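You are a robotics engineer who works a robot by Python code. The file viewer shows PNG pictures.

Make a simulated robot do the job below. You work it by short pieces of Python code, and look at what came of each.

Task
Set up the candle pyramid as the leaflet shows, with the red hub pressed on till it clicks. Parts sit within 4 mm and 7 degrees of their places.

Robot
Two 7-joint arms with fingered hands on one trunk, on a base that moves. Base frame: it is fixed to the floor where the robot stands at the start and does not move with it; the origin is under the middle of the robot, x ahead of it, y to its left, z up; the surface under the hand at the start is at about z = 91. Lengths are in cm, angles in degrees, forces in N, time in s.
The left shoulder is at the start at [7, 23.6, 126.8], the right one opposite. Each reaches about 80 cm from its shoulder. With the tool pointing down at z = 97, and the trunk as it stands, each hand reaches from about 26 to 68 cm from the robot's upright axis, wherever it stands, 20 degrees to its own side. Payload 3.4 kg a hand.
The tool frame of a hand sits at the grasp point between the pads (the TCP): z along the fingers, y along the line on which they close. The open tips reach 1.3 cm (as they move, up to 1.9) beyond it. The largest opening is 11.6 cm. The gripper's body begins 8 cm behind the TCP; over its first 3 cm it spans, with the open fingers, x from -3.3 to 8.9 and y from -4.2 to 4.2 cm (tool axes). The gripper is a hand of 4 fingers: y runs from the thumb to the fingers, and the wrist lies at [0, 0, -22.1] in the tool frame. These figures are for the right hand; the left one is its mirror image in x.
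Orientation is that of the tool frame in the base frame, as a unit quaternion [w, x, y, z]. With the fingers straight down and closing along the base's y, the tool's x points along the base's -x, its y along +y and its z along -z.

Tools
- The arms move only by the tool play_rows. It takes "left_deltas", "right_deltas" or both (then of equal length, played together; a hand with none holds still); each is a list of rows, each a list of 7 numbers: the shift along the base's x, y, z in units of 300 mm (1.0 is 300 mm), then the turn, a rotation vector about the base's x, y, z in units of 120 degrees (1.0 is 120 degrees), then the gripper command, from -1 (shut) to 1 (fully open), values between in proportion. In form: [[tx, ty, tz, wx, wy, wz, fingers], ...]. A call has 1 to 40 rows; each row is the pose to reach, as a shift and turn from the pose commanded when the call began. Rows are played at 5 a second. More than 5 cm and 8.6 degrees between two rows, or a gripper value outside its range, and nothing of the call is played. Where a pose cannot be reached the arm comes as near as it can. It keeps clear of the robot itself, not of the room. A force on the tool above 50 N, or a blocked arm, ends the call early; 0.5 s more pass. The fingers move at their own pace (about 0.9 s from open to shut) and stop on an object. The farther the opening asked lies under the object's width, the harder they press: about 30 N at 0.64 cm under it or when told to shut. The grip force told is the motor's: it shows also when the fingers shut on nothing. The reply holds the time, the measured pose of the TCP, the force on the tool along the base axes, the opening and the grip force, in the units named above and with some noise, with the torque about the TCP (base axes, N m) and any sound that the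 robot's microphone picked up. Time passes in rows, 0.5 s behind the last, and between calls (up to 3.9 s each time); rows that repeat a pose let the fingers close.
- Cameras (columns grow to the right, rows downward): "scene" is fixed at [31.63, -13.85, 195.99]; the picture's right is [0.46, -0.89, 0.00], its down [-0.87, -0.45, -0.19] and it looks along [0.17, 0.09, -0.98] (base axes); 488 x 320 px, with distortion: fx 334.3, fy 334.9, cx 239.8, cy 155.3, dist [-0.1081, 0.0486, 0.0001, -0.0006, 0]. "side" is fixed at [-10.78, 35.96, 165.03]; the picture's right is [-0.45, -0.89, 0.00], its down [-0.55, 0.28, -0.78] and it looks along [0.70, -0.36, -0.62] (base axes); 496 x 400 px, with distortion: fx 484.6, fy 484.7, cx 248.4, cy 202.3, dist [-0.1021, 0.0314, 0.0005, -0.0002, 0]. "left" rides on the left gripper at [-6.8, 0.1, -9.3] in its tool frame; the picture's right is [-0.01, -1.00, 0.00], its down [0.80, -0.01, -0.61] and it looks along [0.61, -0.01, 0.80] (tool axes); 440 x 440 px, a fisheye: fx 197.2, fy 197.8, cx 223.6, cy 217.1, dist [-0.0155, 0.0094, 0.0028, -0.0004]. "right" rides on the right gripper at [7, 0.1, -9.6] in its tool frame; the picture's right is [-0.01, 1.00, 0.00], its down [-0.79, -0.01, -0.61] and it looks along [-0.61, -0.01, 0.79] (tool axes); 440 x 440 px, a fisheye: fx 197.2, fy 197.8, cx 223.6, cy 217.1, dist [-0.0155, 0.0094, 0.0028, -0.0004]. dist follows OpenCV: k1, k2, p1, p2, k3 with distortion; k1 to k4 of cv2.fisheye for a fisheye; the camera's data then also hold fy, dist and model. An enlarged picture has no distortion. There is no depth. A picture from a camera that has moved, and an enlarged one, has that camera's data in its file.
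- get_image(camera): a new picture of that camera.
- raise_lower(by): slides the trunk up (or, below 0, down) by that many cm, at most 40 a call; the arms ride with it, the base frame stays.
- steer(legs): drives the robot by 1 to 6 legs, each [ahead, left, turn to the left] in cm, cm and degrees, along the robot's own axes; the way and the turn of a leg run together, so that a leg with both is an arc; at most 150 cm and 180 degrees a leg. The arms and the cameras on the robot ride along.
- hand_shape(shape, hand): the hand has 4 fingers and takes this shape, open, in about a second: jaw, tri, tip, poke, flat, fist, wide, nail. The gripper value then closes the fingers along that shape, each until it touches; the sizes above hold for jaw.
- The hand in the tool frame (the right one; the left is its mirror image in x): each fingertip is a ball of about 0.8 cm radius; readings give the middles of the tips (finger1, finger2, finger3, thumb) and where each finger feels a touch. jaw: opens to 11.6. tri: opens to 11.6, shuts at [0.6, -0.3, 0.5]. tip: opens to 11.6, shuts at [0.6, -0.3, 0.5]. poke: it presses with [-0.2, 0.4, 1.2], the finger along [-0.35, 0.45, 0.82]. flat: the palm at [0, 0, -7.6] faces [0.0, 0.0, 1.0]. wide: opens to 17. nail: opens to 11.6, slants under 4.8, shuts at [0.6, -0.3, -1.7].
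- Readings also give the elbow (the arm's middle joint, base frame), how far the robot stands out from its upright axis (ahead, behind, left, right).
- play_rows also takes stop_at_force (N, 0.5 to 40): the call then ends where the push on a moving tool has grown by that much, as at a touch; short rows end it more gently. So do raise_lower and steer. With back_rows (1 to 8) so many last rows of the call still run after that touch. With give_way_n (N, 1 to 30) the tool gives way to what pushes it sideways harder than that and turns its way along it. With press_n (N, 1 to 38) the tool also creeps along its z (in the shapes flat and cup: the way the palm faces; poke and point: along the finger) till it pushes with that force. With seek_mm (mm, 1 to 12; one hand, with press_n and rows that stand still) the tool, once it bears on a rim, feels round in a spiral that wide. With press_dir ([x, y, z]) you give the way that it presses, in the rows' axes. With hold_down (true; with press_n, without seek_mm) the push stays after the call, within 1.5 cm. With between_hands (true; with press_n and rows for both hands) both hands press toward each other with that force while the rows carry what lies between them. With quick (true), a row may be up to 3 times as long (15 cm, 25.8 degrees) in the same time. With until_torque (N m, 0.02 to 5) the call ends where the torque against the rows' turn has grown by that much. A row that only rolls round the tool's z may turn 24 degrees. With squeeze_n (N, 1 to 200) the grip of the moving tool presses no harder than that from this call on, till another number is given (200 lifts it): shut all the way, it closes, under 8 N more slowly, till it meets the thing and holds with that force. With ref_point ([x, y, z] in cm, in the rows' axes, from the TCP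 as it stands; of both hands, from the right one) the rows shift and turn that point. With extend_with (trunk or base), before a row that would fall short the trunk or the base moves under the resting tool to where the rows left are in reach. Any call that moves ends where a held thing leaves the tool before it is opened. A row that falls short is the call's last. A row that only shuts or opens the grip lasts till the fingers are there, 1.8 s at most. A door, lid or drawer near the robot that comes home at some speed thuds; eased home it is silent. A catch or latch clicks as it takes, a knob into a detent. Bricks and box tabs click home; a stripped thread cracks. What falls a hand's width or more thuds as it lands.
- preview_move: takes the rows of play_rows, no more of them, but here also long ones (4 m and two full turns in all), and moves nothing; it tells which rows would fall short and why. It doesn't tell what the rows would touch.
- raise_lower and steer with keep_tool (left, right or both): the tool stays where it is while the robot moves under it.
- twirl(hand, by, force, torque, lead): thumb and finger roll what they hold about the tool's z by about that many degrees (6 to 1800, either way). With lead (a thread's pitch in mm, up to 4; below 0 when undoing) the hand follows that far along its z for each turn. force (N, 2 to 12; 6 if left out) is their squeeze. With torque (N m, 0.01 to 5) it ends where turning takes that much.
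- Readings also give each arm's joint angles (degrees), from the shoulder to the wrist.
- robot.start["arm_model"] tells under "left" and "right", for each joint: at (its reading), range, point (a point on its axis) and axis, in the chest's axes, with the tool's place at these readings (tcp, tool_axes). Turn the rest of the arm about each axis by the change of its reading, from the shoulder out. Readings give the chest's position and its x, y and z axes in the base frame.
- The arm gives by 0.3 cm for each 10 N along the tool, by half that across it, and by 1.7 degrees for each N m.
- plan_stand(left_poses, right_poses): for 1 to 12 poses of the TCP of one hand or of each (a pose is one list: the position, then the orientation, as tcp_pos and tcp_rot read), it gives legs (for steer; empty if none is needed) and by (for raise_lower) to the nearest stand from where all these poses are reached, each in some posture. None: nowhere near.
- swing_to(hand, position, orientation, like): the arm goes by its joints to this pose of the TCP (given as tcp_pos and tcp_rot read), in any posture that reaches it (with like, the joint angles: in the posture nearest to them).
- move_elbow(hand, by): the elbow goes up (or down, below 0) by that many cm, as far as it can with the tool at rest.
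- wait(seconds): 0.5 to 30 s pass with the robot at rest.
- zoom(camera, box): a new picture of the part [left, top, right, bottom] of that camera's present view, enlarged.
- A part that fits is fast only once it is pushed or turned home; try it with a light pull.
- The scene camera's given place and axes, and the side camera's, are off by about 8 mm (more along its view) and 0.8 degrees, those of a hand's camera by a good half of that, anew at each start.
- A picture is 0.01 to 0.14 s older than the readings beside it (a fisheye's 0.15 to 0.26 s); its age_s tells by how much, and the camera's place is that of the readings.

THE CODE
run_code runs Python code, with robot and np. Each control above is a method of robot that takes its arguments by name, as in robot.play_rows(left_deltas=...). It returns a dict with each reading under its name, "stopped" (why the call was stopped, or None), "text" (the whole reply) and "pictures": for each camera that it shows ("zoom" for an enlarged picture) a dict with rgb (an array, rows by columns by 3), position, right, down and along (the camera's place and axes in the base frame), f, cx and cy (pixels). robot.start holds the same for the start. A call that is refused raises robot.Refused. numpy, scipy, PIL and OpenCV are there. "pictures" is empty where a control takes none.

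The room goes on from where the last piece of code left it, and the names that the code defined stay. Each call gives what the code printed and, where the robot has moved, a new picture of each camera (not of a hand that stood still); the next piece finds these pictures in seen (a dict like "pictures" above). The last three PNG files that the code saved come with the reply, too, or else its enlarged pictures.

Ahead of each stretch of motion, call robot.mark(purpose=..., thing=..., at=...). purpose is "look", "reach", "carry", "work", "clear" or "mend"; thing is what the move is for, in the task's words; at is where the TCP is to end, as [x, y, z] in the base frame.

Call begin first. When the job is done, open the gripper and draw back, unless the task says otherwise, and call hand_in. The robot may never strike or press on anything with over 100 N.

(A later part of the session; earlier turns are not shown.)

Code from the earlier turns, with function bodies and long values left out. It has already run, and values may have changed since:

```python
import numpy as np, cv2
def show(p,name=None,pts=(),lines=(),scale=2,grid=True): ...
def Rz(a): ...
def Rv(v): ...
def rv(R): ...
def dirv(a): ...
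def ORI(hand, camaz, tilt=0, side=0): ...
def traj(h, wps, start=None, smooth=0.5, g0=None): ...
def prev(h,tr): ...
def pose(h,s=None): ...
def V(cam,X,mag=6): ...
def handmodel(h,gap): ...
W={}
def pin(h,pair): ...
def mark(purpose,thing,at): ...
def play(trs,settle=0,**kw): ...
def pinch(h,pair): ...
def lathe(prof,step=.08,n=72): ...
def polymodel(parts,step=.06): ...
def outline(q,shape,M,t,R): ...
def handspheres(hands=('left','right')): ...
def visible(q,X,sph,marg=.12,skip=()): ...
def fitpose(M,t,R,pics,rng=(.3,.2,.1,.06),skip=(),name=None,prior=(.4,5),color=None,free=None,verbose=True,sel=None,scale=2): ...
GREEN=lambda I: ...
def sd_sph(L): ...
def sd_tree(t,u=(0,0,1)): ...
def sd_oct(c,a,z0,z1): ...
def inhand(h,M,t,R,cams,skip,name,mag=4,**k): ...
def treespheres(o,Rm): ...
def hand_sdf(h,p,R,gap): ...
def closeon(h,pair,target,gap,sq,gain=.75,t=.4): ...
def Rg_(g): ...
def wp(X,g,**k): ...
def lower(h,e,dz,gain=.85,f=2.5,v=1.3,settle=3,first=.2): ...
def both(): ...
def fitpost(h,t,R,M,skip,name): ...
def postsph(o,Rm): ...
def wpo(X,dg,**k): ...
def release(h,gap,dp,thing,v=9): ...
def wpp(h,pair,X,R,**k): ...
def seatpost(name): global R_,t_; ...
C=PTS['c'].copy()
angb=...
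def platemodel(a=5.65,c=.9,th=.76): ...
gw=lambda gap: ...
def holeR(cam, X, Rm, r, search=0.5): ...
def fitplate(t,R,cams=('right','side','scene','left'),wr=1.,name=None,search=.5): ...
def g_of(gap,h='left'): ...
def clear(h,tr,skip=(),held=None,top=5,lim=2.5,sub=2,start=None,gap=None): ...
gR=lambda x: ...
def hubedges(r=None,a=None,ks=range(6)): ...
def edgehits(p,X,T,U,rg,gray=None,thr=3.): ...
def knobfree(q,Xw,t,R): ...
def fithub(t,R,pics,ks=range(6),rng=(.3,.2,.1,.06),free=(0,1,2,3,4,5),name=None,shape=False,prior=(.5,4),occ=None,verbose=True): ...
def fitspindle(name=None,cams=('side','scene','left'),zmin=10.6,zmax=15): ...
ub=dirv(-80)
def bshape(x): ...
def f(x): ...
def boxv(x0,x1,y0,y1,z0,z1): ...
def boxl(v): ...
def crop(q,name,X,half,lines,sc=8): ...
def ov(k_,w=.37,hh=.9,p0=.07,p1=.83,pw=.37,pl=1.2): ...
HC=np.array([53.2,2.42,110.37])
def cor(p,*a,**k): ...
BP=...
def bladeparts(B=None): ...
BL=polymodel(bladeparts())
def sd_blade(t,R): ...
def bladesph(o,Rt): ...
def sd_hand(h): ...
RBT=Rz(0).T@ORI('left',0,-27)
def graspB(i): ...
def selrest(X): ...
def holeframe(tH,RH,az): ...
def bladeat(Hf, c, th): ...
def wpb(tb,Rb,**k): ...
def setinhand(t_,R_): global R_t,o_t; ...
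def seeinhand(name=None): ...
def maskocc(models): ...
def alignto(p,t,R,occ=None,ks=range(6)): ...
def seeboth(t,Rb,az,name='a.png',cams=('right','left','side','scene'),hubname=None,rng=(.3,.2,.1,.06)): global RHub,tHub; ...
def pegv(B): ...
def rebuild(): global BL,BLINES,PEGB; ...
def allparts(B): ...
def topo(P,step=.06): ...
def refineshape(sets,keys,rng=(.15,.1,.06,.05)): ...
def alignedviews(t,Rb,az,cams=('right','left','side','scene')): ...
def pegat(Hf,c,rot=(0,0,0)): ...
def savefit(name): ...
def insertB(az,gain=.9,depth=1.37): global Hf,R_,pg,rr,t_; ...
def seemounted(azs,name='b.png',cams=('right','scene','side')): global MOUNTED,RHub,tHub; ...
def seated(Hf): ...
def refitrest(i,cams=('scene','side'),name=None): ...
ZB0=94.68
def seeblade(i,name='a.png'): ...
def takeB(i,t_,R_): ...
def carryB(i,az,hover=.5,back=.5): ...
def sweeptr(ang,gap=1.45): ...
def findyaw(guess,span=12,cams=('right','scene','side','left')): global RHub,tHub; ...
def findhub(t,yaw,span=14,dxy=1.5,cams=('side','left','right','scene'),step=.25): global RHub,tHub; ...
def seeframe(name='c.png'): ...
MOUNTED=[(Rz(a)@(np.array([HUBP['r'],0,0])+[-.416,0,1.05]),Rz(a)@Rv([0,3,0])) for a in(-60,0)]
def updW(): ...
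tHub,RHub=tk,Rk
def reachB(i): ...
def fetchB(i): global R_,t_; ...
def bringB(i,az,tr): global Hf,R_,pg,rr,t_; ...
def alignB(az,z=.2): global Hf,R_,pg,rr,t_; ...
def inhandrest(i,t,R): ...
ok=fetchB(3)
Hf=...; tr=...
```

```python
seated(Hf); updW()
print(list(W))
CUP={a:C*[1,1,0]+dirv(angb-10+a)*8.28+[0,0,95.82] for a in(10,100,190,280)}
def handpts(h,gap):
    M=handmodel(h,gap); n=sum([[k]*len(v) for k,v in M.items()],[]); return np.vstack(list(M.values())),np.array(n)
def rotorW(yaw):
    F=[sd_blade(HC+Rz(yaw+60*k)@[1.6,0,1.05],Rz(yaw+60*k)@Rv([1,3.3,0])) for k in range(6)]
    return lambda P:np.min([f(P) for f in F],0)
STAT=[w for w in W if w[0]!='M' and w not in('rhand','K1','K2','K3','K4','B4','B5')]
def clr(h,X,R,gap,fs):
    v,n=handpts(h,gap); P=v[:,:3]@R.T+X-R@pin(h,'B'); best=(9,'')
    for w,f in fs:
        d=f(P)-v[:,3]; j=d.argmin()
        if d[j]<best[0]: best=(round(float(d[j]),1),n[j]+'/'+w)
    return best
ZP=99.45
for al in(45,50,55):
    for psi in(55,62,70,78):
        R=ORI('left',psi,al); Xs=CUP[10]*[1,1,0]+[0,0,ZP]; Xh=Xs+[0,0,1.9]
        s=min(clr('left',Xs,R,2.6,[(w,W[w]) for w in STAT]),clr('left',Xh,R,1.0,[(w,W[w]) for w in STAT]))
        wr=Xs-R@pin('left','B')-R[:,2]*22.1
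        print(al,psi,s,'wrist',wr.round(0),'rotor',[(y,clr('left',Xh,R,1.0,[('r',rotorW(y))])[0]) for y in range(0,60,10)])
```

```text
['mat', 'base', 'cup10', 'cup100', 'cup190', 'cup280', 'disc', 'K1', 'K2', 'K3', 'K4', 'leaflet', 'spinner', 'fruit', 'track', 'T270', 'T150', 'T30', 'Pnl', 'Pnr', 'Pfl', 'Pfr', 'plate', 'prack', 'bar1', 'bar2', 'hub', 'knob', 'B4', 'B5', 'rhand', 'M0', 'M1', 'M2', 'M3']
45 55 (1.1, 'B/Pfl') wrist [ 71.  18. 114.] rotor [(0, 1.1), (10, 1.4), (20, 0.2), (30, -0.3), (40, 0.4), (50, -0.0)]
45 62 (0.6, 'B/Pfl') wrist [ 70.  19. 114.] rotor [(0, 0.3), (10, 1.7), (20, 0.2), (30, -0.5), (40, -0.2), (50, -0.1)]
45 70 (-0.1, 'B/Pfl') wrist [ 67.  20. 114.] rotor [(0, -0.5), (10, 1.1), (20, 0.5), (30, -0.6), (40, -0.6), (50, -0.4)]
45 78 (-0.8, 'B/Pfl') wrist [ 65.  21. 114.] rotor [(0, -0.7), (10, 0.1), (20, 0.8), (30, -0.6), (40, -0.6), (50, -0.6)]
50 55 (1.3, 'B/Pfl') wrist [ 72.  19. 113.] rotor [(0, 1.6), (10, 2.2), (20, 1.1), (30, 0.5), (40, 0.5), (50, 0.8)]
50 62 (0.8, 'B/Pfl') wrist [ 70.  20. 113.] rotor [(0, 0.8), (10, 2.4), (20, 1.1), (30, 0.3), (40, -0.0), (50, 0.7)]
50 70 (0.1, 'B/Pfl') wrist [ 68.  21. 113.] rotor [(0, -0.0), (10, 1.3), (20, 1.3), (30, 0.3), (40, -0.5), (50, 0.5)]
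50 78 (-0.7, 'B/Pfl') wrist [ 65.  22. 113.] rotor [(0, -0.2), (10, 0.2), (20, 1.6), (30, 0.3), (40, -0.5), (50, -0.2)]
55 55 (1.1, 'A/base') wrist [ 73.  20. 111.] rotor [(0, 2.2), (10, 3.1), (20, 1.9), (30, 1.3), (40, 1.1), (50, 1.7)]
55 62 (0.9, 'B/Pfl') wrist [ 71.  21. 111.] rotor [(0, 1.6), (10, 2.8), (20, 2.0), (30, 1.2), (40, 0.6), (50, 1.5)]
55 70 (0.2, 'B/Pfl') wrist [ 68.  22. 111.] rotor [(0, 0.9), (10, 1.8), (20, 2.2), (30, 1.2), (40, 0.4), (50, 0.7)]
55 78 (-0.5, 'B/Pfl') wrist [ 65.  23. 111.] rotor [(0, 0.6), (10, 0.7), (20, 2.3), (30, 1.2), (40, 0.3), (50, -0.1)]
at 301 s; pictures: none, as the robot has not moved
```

```python
al=50
for h,cu,psis in(('left',100,(85,100,115,130)),('right',280,(240,255,270,285)),('right',190,(200,215,225,235,245)),('left',190,(135,145,155,170))):
    for psi in psis:
        R=ORI(h,psi,al); Xs=CUP[cu]*[1,1,0]+[0,0,ZP]; Xh=Xs+[0,0,1.9]
        s=min(clr(h,Xs,R,2.6,[(w,W[w]) for w in STAT]),clr(h,Xh,R,1.0,[(w,W[w]) for w in STAT]))
        wr=Xs-R@pin(h,'B')-R[:,2]*22.1
        print(h,cu,psi,s,'wrist',wr.round(0),'rotor',[(y,clr(h,Xh,R,1.0,[('r',rotorW(y))])[0]) for y in (5,10,15,20,30,40)])
def turntr(ang,lift=0.,c0=None):
    p,R=pose('left'); c=(tHub if c0 is None else c0)*[1,1,0]; c2=HC*[1,1,0]; n=max(int(abs(ang)/3),2)
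    wp=[dict(p=c+(c2-c)*min(abs(ang)*s/15,1)+Rz(ang*s)@(p-c)+[0,0,lift*min(abs(ang)*s/4,1)],R=Rz(ang*s)@R,w=27) for s in np.linspace(0,1,n+1)[1:]]
    return traj('left',wp,smooth=.7)
tr=turntr(-150,.1); clear('left',tr,start=pose('left'),skip=['M%d'%j for j in range(6)],top=6,gap=.4); pr_=prev('left',tr)
```

```text
left 100 85 (1.4, 'A/cup100') wrist [ 53.  29. 113.] rotor [(5, 3.6), (10, 3.2), (15, 2.6), (20, 1.9), (30, 1.5), (40, 1.4)]
left 100 100 (1.4, 'A/cup100') wrist [ 49.  29. 113.] rotor [(5, 2.9), (10, 3.4), (15, 3.7), (20, 2.9), (30, 1.8), (40, 1.6)]
left 100 115 (1.4, 'A/cup100') wrist [ 44.  27. 113.] rotor [(5, 2.1), (10, 2.2), (15, 2.7), (20, 3.3), (30, 2.3), (40, 1.6)]
left 100 130 (1.3, 'A/base') wrist [ 40.  25. 113.] rotor [(5, 1.2), (10, 1.6), (15, 1.5), (20, 1.9), (30, 3.1), (40, 1.7)]
right 280 240 (1.3, 'A/base') wrist [ 45. -22. 113.] rotor [(5, 1.7), (10, 1.3), (15, 0.9), (20, 0.7), (30, 0.6), (40, 1.8)]
right 280 255 (1.3, 'A/base') wrist [ 50. -24. 113.] rotor [(5, 2.9), (10, 2.6), (15, 1.9), (20, 1.4), (30, 1.2), (40, 1.4)]
right 280 270 (1.4, 'A/cup280') wrist [ 55. -24. 113.] rotor [(5, 3.5), (10, 3.6), (15, 3.1), (20, 2.3), (30, 1.6), (40, 1.5)]
right 280 285 (1.4, 'A/cup280') wrist [ 59. -24. 113.] rotor [(5, 2.6), (10, 3.0), (15, 3.6), (20, 3.3), (30, 2.0), (40, 1.7)]
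right 190 200 (1.4, 'A/cup190') wrist [ 28.  -5. 113.] rotor [(5, 1.7), (10, 1.6), (15, 1.5), (20, 1.4), (30, 2.0), (40, 2.6)]
right 190 215 (1.3, 'A/base') wrist [ 30. -10. 113.] rotor [(5, 2.1), (10, 1.6), (15, 1.4), (20, 1.2), (30, 1.1), (40, 1.7)]
right 190 225 (1.3, 'A/base') wrist [ 32. -12. 113.] rotor [(5, 2.6), (10, 1.8), (15, 1.4), (20, 1.1), (30, 0.8), (40, 1.4)]
right 190 235 (1.2, 'B/Pnr') wrist [ 34. -14. 113.] rotor [(5, 2.3), (10, 2.2), (15, 1.5), (20, 1.0), (30, 0.4), (40, 0.4)]
right 190 245 (0.4, 'B/Pnr') wrist [ 37. -16. 113.] rotor [(5, 1.1), (10, 1.9), (15, 1.9), (20, 1.1), (30, 0.3), (40, -0.3)]
left 190 135 (0.4, 'B/Pnl') wrist [ 32.  14. 113.] rotor [(5, 1.4), (10, 2.3), (15, 1.9), (20, 1.4), (30, 0.7), (40, 0.4)]
left 190 145 (1.2, 'B/Pnl') wrist [ 30.  12. 113.] rotor [(5, 1.1), (10, 1.9), (15, 2.7), (20, 2.5), (30, 1.7), (40, 0.8)]
left 190 155 (1.3, 'A/base') wrist [ 28.   9. 113.] rotor [(5, 1.0), (10, 1.5), (15, 2.3), (20, 3.1), (30, 2.5), (40, 1.7)]
left 190 170 (1.4, 'A/cup190') wrist [ 27.   4. 113.] rotor [(5, 1.2), (10, 1.3), (15, 1.7), (20, 2.4), (30, 3.5), (40, 2.9)]
clearance (34 rows): B/hub 0.6@24, B/knob 2.4@19
34 rows; every row is in reach
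at 301 s; pictures: scene, side
```

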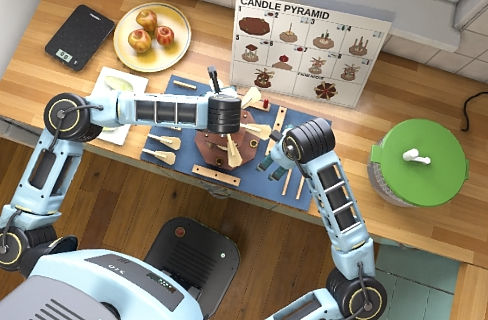

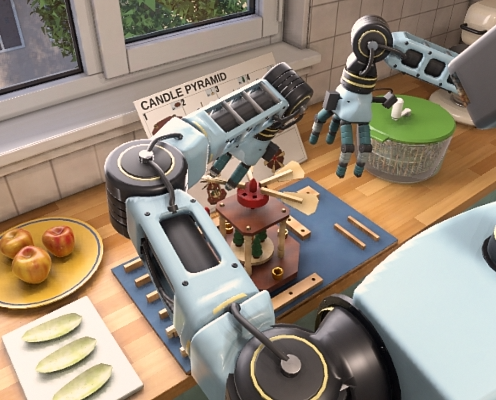

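```python
mark('work','rotor, to bring the last two holes round',tr[-1][0])
yaw0=np.degrees(np.arctan2(RHub[1,0],RHub[0,0]))
tr=turntr(-30,.1); r=play({'left':tr},settle=3,stop_at_force=4); both()
findhub(HC,yaw0-27,span=9,dxy=1.0,cams=('side','left','right')); seeframe(None)
show(V('side',C+[0,0,9],3.6),'a.png'); show(V('left',HC,2.2),'c.png')
```

```text
t 303.9 left stopped:  | pos [58.82, 3.69, 112.29] F [0.07, 0.23, -0.38] T [0.0, -0.03, 0.02] gap 0.11 grip 7.6
  q [98.5, 17.2, -92.3, 85.6, -111.0, 84.6, -7.3] elbow [33.72, 29.19, 131.11] chest z 126.89
  | left_touch: [-, [1.89, 0.4, 0.43], [1.82, -0.38, 0.54], -]
  est [ 58.772   3.585 112.281] est-aim [0.022 0.005 0.011] rot err [-0.181  0.012  0.228]
pnp right 8 [ 0.028 -0.056  0.1    0.014  0.066 -0.024] max res 0.5
  located [ 50.875 -13.883 115.247] -aim [-0.028  0.036 -0.023] [ 0.187 -0.131 -0.262]
pnp left 3 [ 0.012 -0.033  0.019 -0.14  -0.041  0.14 ] max res 0.8
  located [ 58.784   3.552 112.299] -aim [ 0.035 -0.028  0.029] [-0.321 -0.028  0.368]
coarse 100.0 -108.37157363932687 [ 53.2    2.17 110.37]
hub [ 53.304   2.215 110.371] axis [0.005 0.001 1.   ] yaw -104.64 r,a 1.997 0.425 n [44, 41, 19] med [0.013, 0.006, 0.011]
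fit [ 53.174   2.313 106.156] axis [ 0.002 -0.001  1.   ] tilt 0.1 n [253, 85, 99] med [0.007, 0.018, 0.012]
plate off [-0.069 -0.092  0.006] [0.076 0.094 0.154]
at 304 s; pictures: scene, left, side, h.png, a.png, c.png
```

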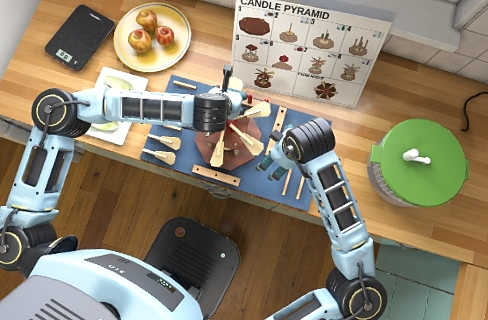

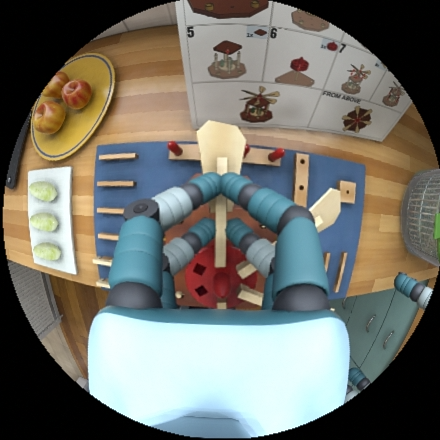

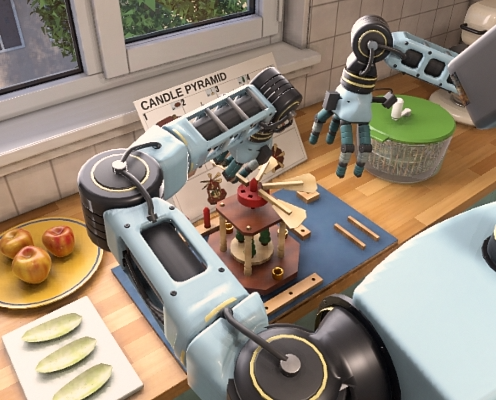

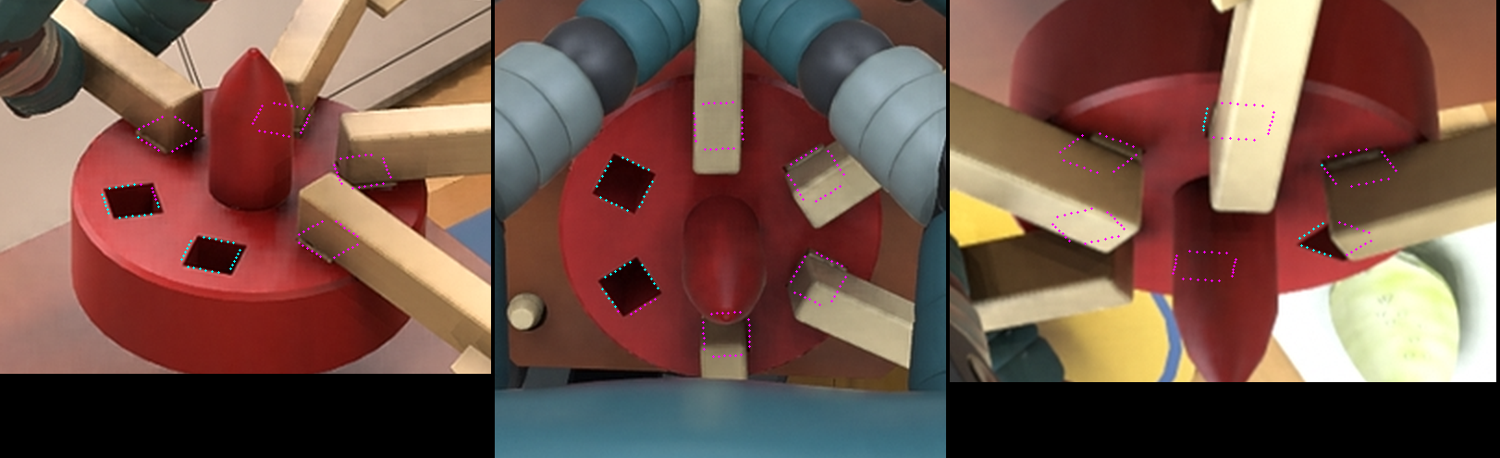

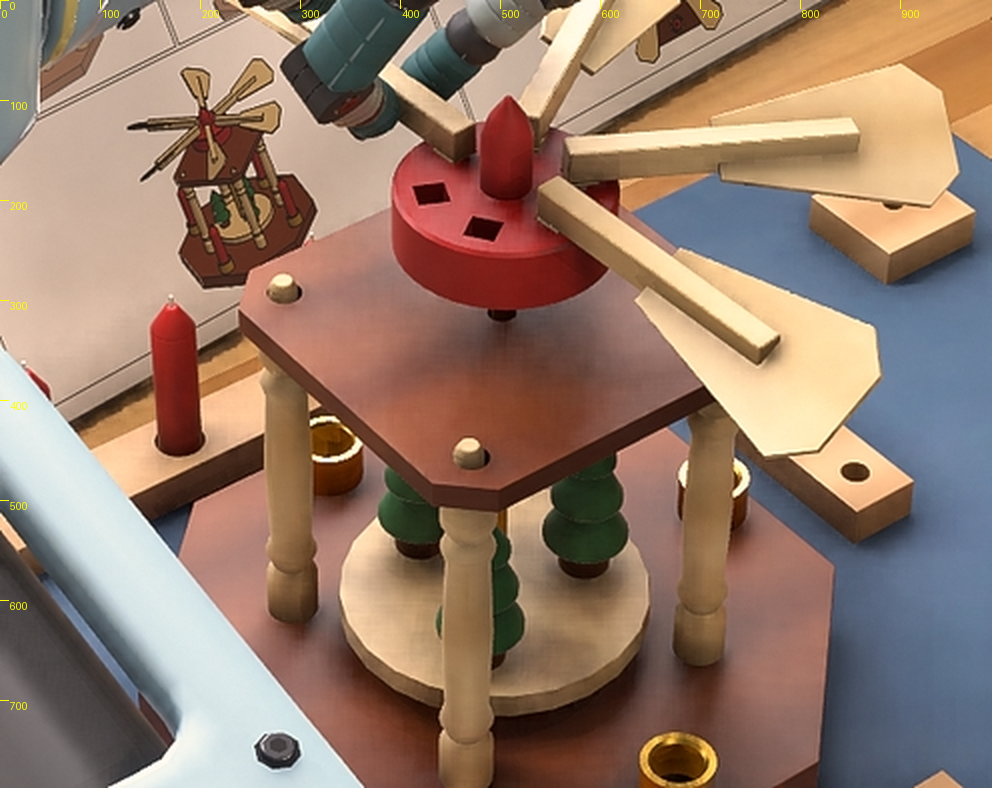

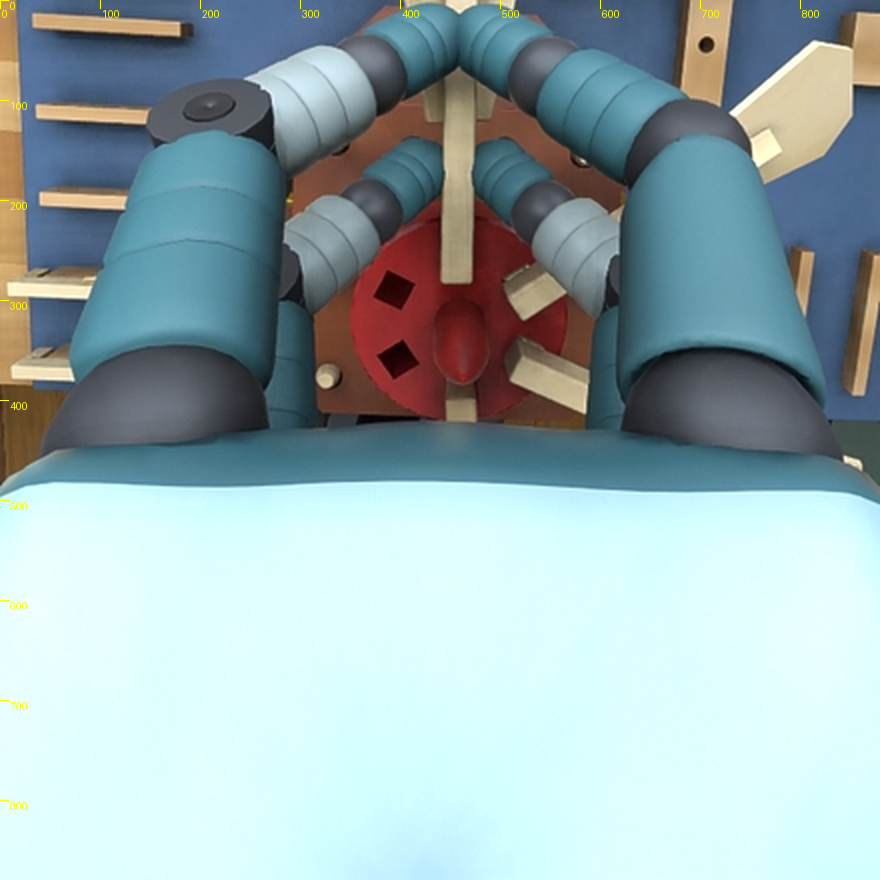

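```python
yaw0=np.degrees(np.arctan2(RHub[1,0],RHub[0,0]))
tr=turntr(-124,0,c0=HC); clear('left',tr,skip=['M%d'%j for j in range(6)],gap=.4)
r=play({'left':tr},settle=3,stop_at_force=4); both()
findhub(HC,yaw0-124,span=9,dxy=.75,cams=('side','left','right','scene')); seeframe(None)
show(V('side',C+[0,0,9],3.6),'a.png'); show(V('left',HC,2.2),'c.png')
```

```text
clearance (28 rows): B/hub 0.6@18, B/knob 2.4@12
t 310.3 left stopped:  | pos [50.86, -2.79, 112.26] F [0.19, -0.42, -0.09] T [-0.01, 0.0, -0.03] gap 0.11 grip 7.7
  q [86.7, 16.4, -75.5, 68.5, -71.6, 87.2, -147.9] elbow [34.08, 28.38, 126.18] chest z 126.89
  | left_touch: [-, [1.93, 0.36, 0.5], [1.81, -0.42, 0.51], -]
  est [ 50.974  -2.795 112.299] est-aim [-0.042  0.047  0.   ] rot err [-0.33   0.099  0.084]
pnp right 8 [ 0.026 -0.047  0.099  0.018  0.063 -0.025] max res 0.5
  located [ 50.874 -13.875 115.246] -aim [-0.03   0.045 -0.024] [ 0.189 -0.135 -0.263]
pnp left 6 [ 0.007  0.047  0.145 -0.005 -0.091  0.094] max res 0.6
  located [ 50.981  -2.748 112.445] -aim [-0.035  0.095  0.145] [-0.335  0.008  0.178]
coarse 92.31473 -225.64415914978915 [ 52.7    2.42 110.37]
hub [ 52.878   2.579 110.48 ] axis [ 0.027 -0.007  1.   ] yaw 133.14 r,a 1.997 0.425 n [34, 46, 1, 0] med [0.01, 0.006, 0.005, None]
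fit [ 53.054   2.477 106.171] axis [0.002 0.004 1.   ] tilt 0.2 n [253, 111, 138] med [0.01, 0.012, 0.013]
plate off [-0.188  0.072  0.021] [-0.203  0.11  -0.064]
at 310 s; pictures: scene, left, side, h.png, a.png, c.png
```

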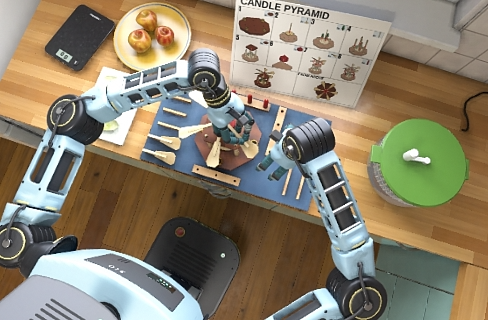

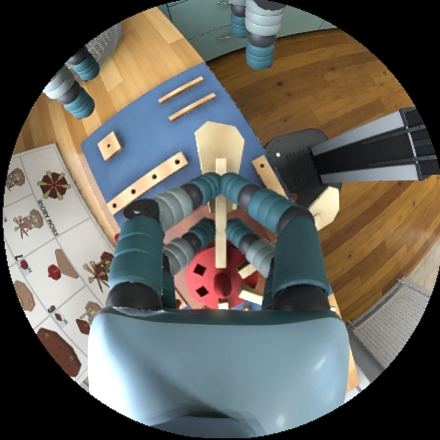

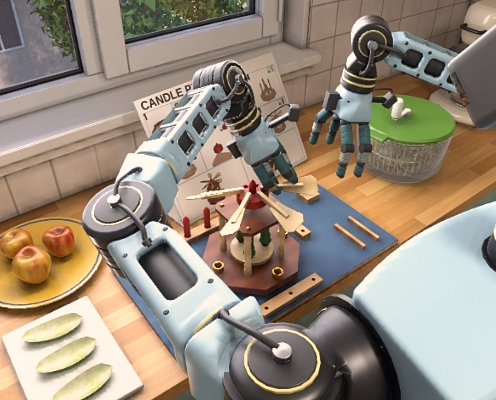

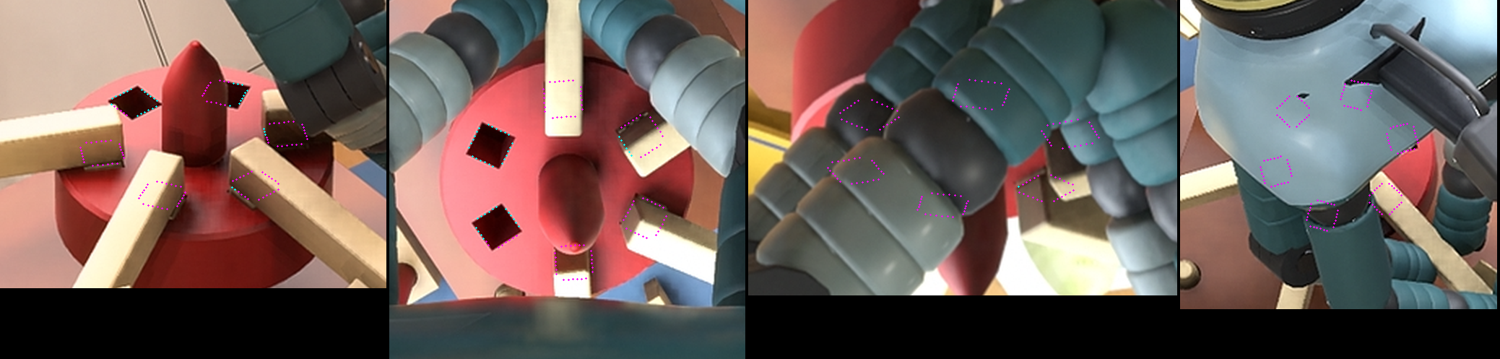

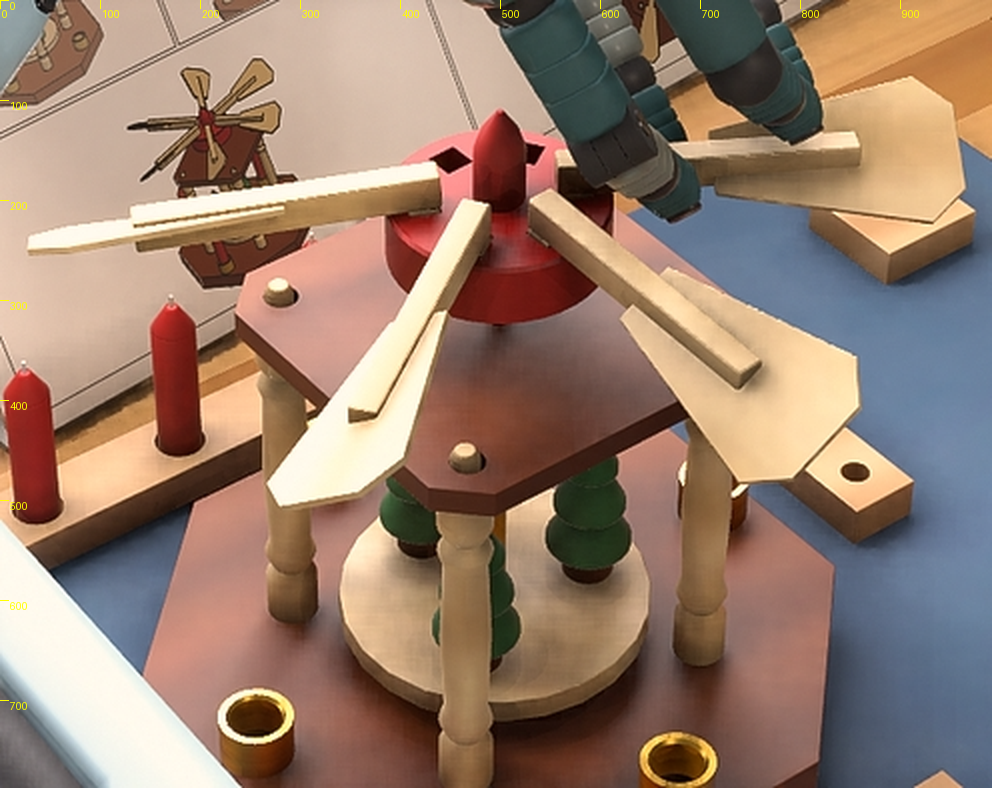

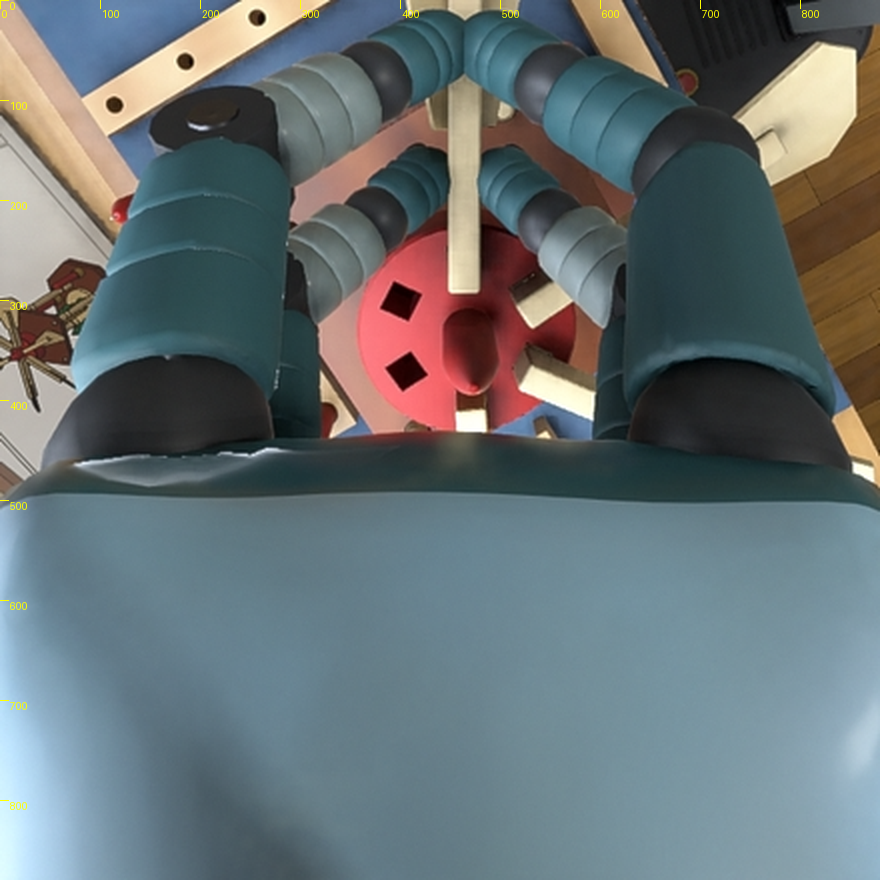

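```python
p,R=pose('left')
tr=traj('left',[dict(p=p+[.08,-.04,-.3],v=1)],smooth=.2); r=play({'left':tr},settle=1,stop_at_force=2)
r=release('left',2.0,[0,0,4.2],'fourth blade'); both()
yaw0=np.degrees(np.arctan2(RHub[1,0],RHub[0,0]))
findhub(HC,yaw0,span=6,dxy=.5,cams=('side','left','right','scene')); seeframe(None); seemounted([0,1,2,3],'b.png'); updW()
show(V('side',HC,5),'a.png')
```

```text
t 311.5 left stopped: stopped in row 3 (left hand): the force on the tool changed by as much as was asked; the c | pos [51.05, -2.86, 112.31] F [-0.2, 0.0, 0.7] T [0.01, -0.01, 0.01] gap 0.11 grip 7.8
  q [86.6, 16.4, -75.6, 68.3, -71.7, 87.2, -148.0] elbow [34.08, 28.38, 126.18] chest z 126.89
  | left_touch: [-, [1.94, 0.43, 0.43], [1.85, -0.43, 0.46], -]
  est [ 51.077  -2.787 112.285] est-aim [0.016 0.002 0.14 ] rot err [-0.006  0.069 -0.052]
clearance (4 rows): B/M0 -0.8@0, B/M1 -0.4@0, B/hub 0.9@0, A/M0 0.9@0, A/M1 2.1@0
t 313.8 left stopped:  | pos [50.99, -2.69, 116.45] F [0.6, -0.7, -0.5] T [-0.01, 0.01, -0.04] gap 2.09 grip 0.1
  q [90.6, 15.0, -73.6, 66.0, -69.8, 91.0, -146.6] elbow [34.08, 27.79, 127.95] chest z 126.89
  est [ 51.056  -2.742 116.449] est-aim [-0.021  0.045 -0.036] rot err [-0.015 -0.004 -0.008]
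pnp right 8 [ 0.015 -0.053  0.104  0.011  0.065 -0.023] max res 0.4
  located [ 50.863 -13.886 115.251] -aim [-0.041  0.034 -0.019] [ 0.183 -0.133 -0.263]
pnp left 5 [ 0.03  -0.023 -0.132  0.031 -0.014  0.096] max res 1.1
  located [ 51.086  -2.764 116.317] -aim [ 0.009  0.022 -0.168] [ 0.016 -0.018  0.088]
coarse 150.0 133.1370259220562 [ 53.2    2.17 110.37]
hub [ 53.212   2.404 110.376] axis [-0.003  0.006  1.   ] yaw 132.14 r,a 1.997 0.425 n [31, 48, 48, 16] med [0.013, 0.021, 0.005, 0.007]
fit [ 53.16    2.361 106.155] axis [0.002 0.002 1.   ] tilt 0.2 n [236, 145, 128] med [0.009, 0.013, 0.012]
plate off [-0.082 -0.044  0.005] [-0.111  0.133  0.02 ]
hub [ 53.202   2.405 110.386] axis [0.    0.003 1.   ] yaw 131.65 r,a 1.997 0.425 n [48, 16, 31] med [0.006, 0.009, 0.003]
blade 0 az 71.8 top end in hole frame [-0.398 -0.163  0.987] rot [7.741 2.207 1.25 ]
blade 1 az 131.6 top end in hole frame [-0.36  -0.037  1.045] rot [ 5.538  3.798 -0.764]
blade 2 az -168.3 top end in hole frame [-0.365 -0.013  1.114] rot [1.935 4.063 0.117]
blade 3 az -108.4 top end in hole frame [-0.383 -0.039  1.039] rot [2.868 3.574 0.209]
at 314 s; pictures: scene, left, side, h.png, b.png, a.png
```

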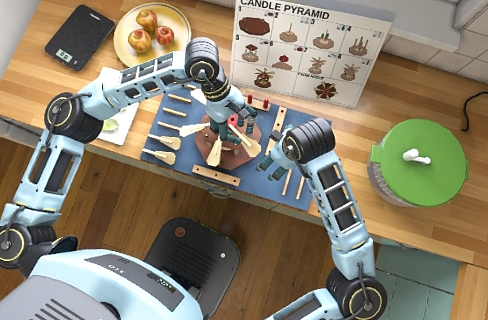

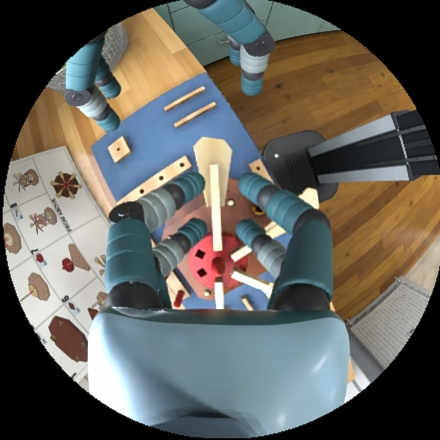

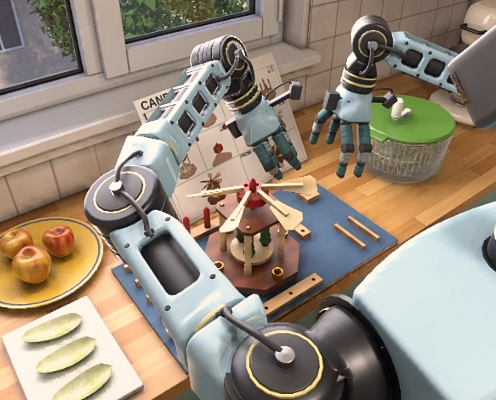

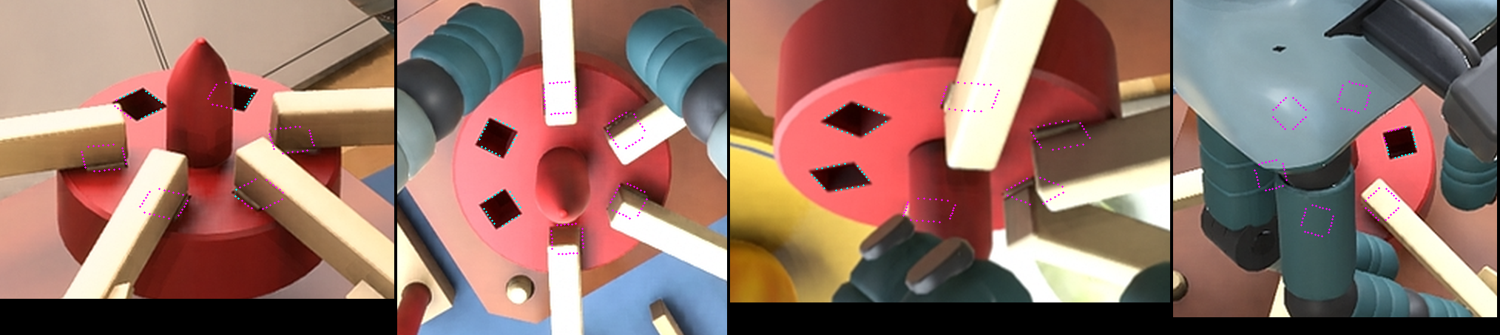

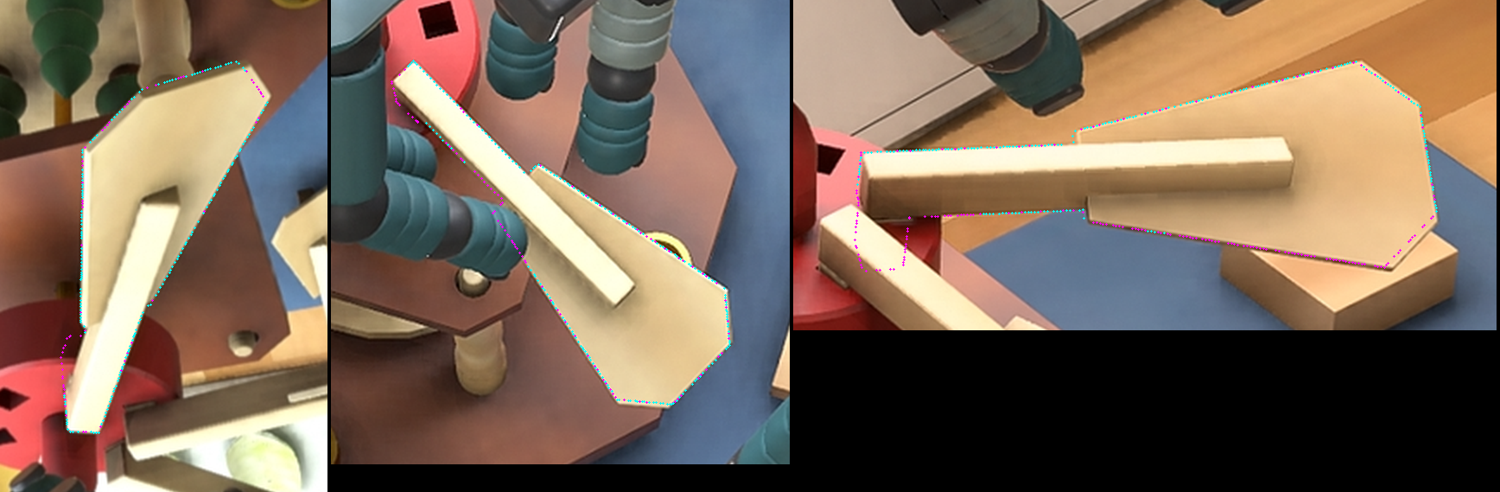

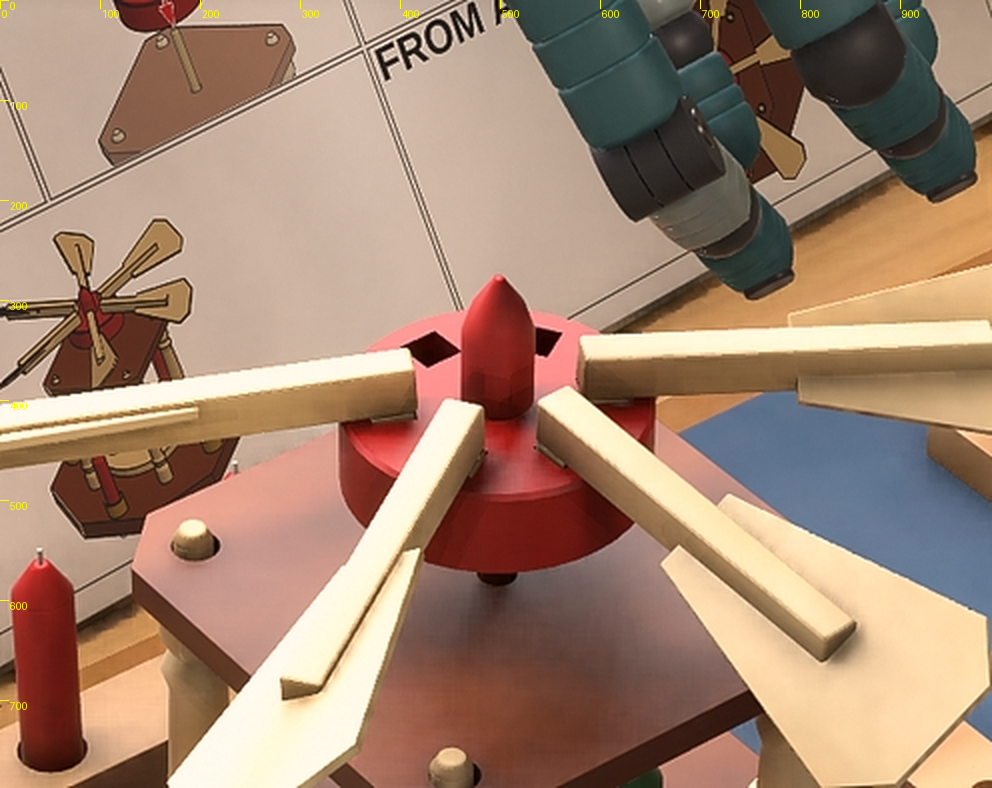

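```python
tr=reachB(4); pr_=prev('left',tr)
```

```text
clearance (17 rows): B/B4 1.1@16, B/knob 1.2@2, A/B4 1.9@16, B/B5 2.0@16, A/B5 2.3@16, A/M1 2.5@8
17 rows; every row is in reach
at 314 s; pictures: scene, side
```

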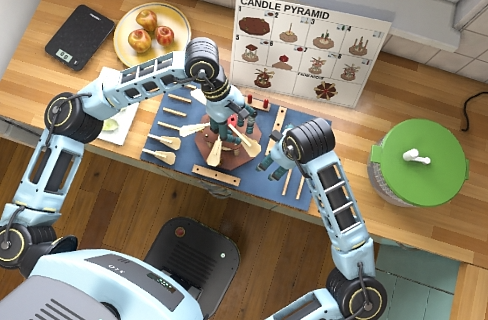

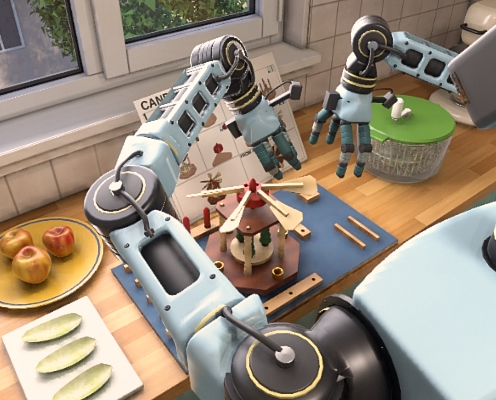

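```python
ok=fetchB(4)
seemounted([1,2,3,0],'c.png'); updW()
if ok: tr,Hf=carryB(4,-48,back=1.5); pr_=prev('left',tr)
```

```text
clearance (17 rows): B/B4 1.1@16, B/knob 1.2@2, A/B4 1.9@16, B/B5 2.0@16, A/B5 2.3@16, A/M1 2.5@8
t 318.5 left stopped:  | pos [42.88, 20.86, 97.44] F [0.06, -0.23, 0.22] T [0.01, -0.01, -0.02] gap 2.09 grip 0.0
  q [65.3, 72.7, -79.7, 115.2, -84.2, 60.3, -133.6] elbow [16.74, 48.97, 122.49] chest z 126.79
  est [42.933 20.828 97.312] est-aim [-0.113  0.067  0.08 ] rot err [ 0.172 -0.08  -0.226]
pnp left 2 [-0.018  0.01   0.002 -0.009  0.006 -0.029] max res 0.2
  located [42.915 20.838 97.314] -aim [-0.131  0.077  0.082] [ 0.163 -0.074 -0.255]
fit [42.331 24.705 94.489] axis [0. 0. 1.] tilt 0.0 n [318] med [0.007]
pinch in blade [ 2.444 -0.093  1.556] rot [ 0.101  0.148 -0.277]
t 321.7 left stopped:  | pos [43.1, 20.45, 95.7] F [-0.06, -0.04, -0.08] T [-0.02, 0.0, 0.0] gap 0.0 grip 7.3
  q [65.9, 71.2, -83.5, 113.5, -85.2, 57.5, -134.2] elbow [17.88, 48.59, 122.55] chest z 126.81
  | left_touch: [-, [1.86, 0.48, 0.41], [1.9, -0.32, 0.45], -]
  est [43.064 20.602 95.573] est-aim [ 0.034 -0.036  0.045] rot err [-0.015  0.013 -0.036]
  tips [[-1.88, 0.64, 0.54], [1.95, 1.17, 0.42], [1.87, -0.9, 0.45], [-1.9, -0.52, 0.46]]
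pnp left 2 [ 0.038 -0.074  0.043 -0.093  0.002  0.075] max res 0.8
  located [43.102 20.528 95.616] -aim [ 0.071 -0.11   0.087] [-0.108  0.015  0.039]
fit [42.545 24.816 94.672] axis [ 0.035 -0.021  0.999] tilt 2.4 n [207] med [0.007]
pinch in blade [ 2.867 -0.15  -0.255] rot [ 1.847 -1.506  0.461]
fit [42.537 24.822 94.68 ] axis [-0.006 -0.001  1.   ] tilt 0.3 n [241] med [0.008]
pinch in blade [ 2.867 -0.149 -0.334] rot [-0.268  0.046  0.577]
hub [ 53.226   2.423 110.307] axis [-0.008 -0.     1.   ] yaw 131.77 r,a 1.997 0.425 n [48, 48, 29] med [0.004, 0.006, 0.025]
blade 1 az 131.2 top end in hole frame [-0.364 -0.04   1.069] rot [ 5.913  3.114 -0.612]
blade 2 az -168.0 top end in hole frame [-0.353  0.006  1.167] rot [ 1.633  3.421 -0.049]
blade 3 az -107.9 top end in hole frame [-0.364 -0.034  1.095] rot [ 3.278  2.954 -0.027]
blade 0 az 73.2 top end in hole frame [-0.399 -0.104  1.096] rot [ 7.603  3.719 -0.521]
clearance (23 rows): held/knob 0.6@17, held/mat 0.7@0, held/hub 0.7@22, held/M3 1.1@22, held/B5 1.3@2, B/mat 1.5@0, B/B5 1.6@0, A/B5 1.8@0, held/M1 1.9@8
23 rows; every row is in reach
at 322 s; pictures: scene, left, side, b.png, a.png, c.png
```

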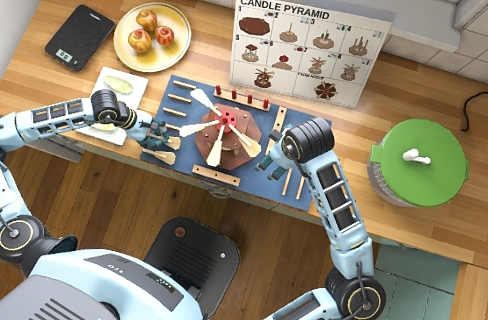

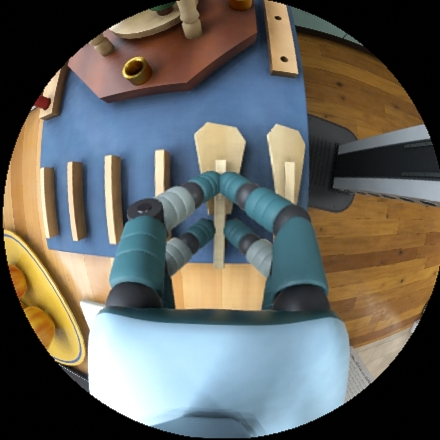

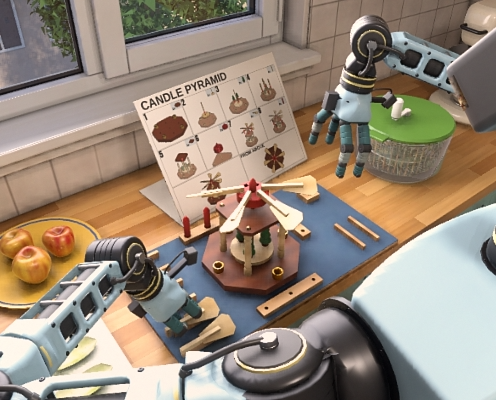

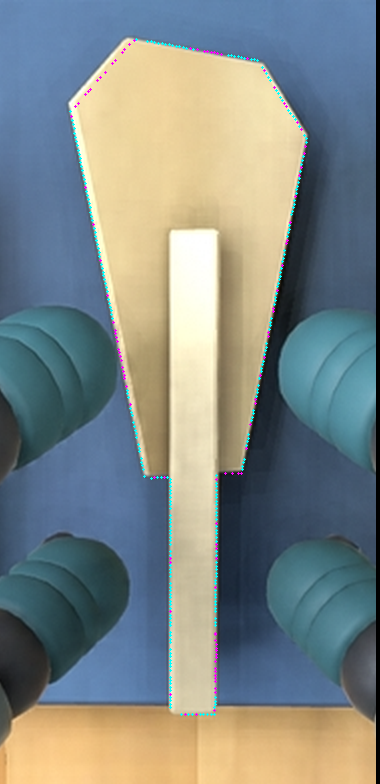

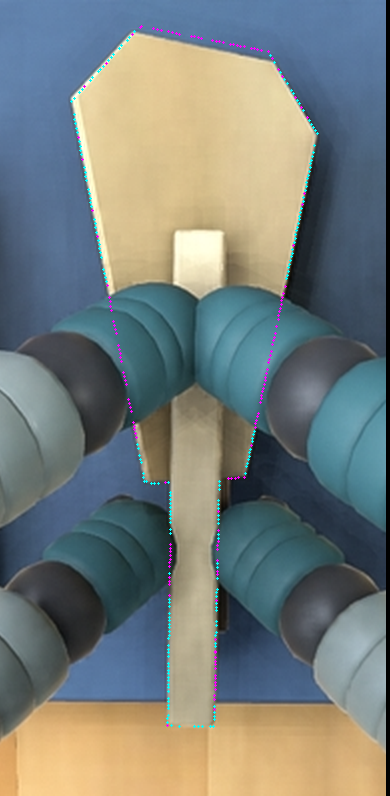

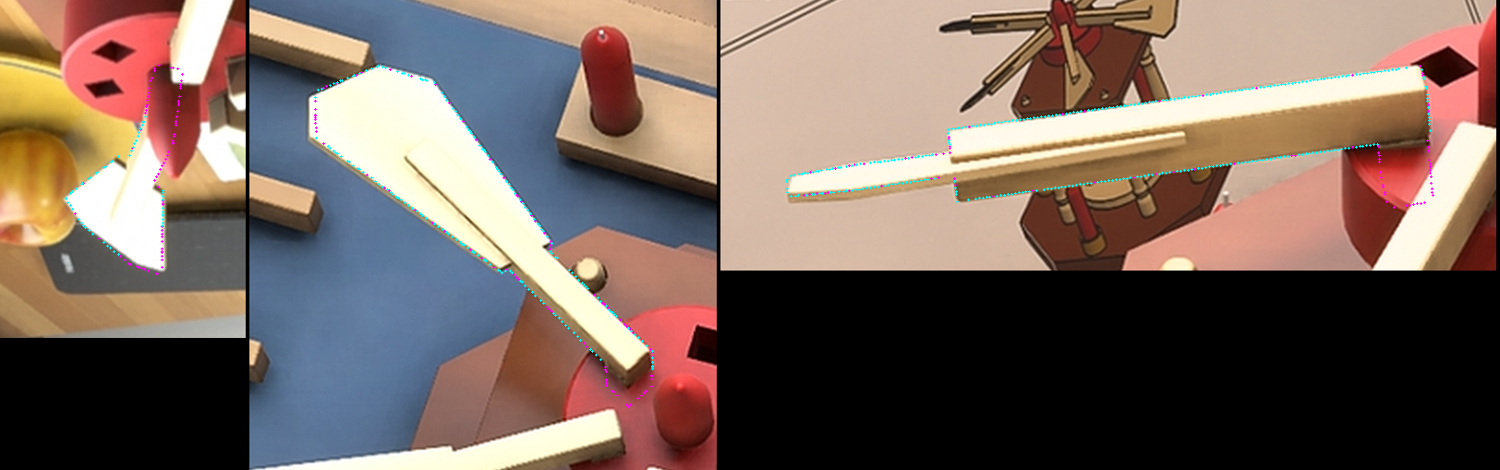

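```python
def mlines(j,roll=None):
    a,b=MOUNTED[j]; t=tHub+RHub@a; Rb=RHub@b; pv=allparts(BP)[2]
    return [l@Rb.T+t for l in boxl(allparts(BP)[0])+[pv[[0,4,8,10,6,2,0]],pv[[1,5,9,11,7,3,1]]]],t,Rb
L,t,Rb=mlines(0)
qs=V('side',t+Rb@[5,0,0],6); qn=V('scene',t+Rb@[5,0,0],6)
show(qs,'a.png'); show(qn,'b.png')
L1,t1,Rb1=mlines(1); qs1=V('side',t1+Rb1@[5,0,0],6); show(qs1,'c.png',lines=L1)
```

```text
at 322 s; pictures: a.png, b.png, c.png
```

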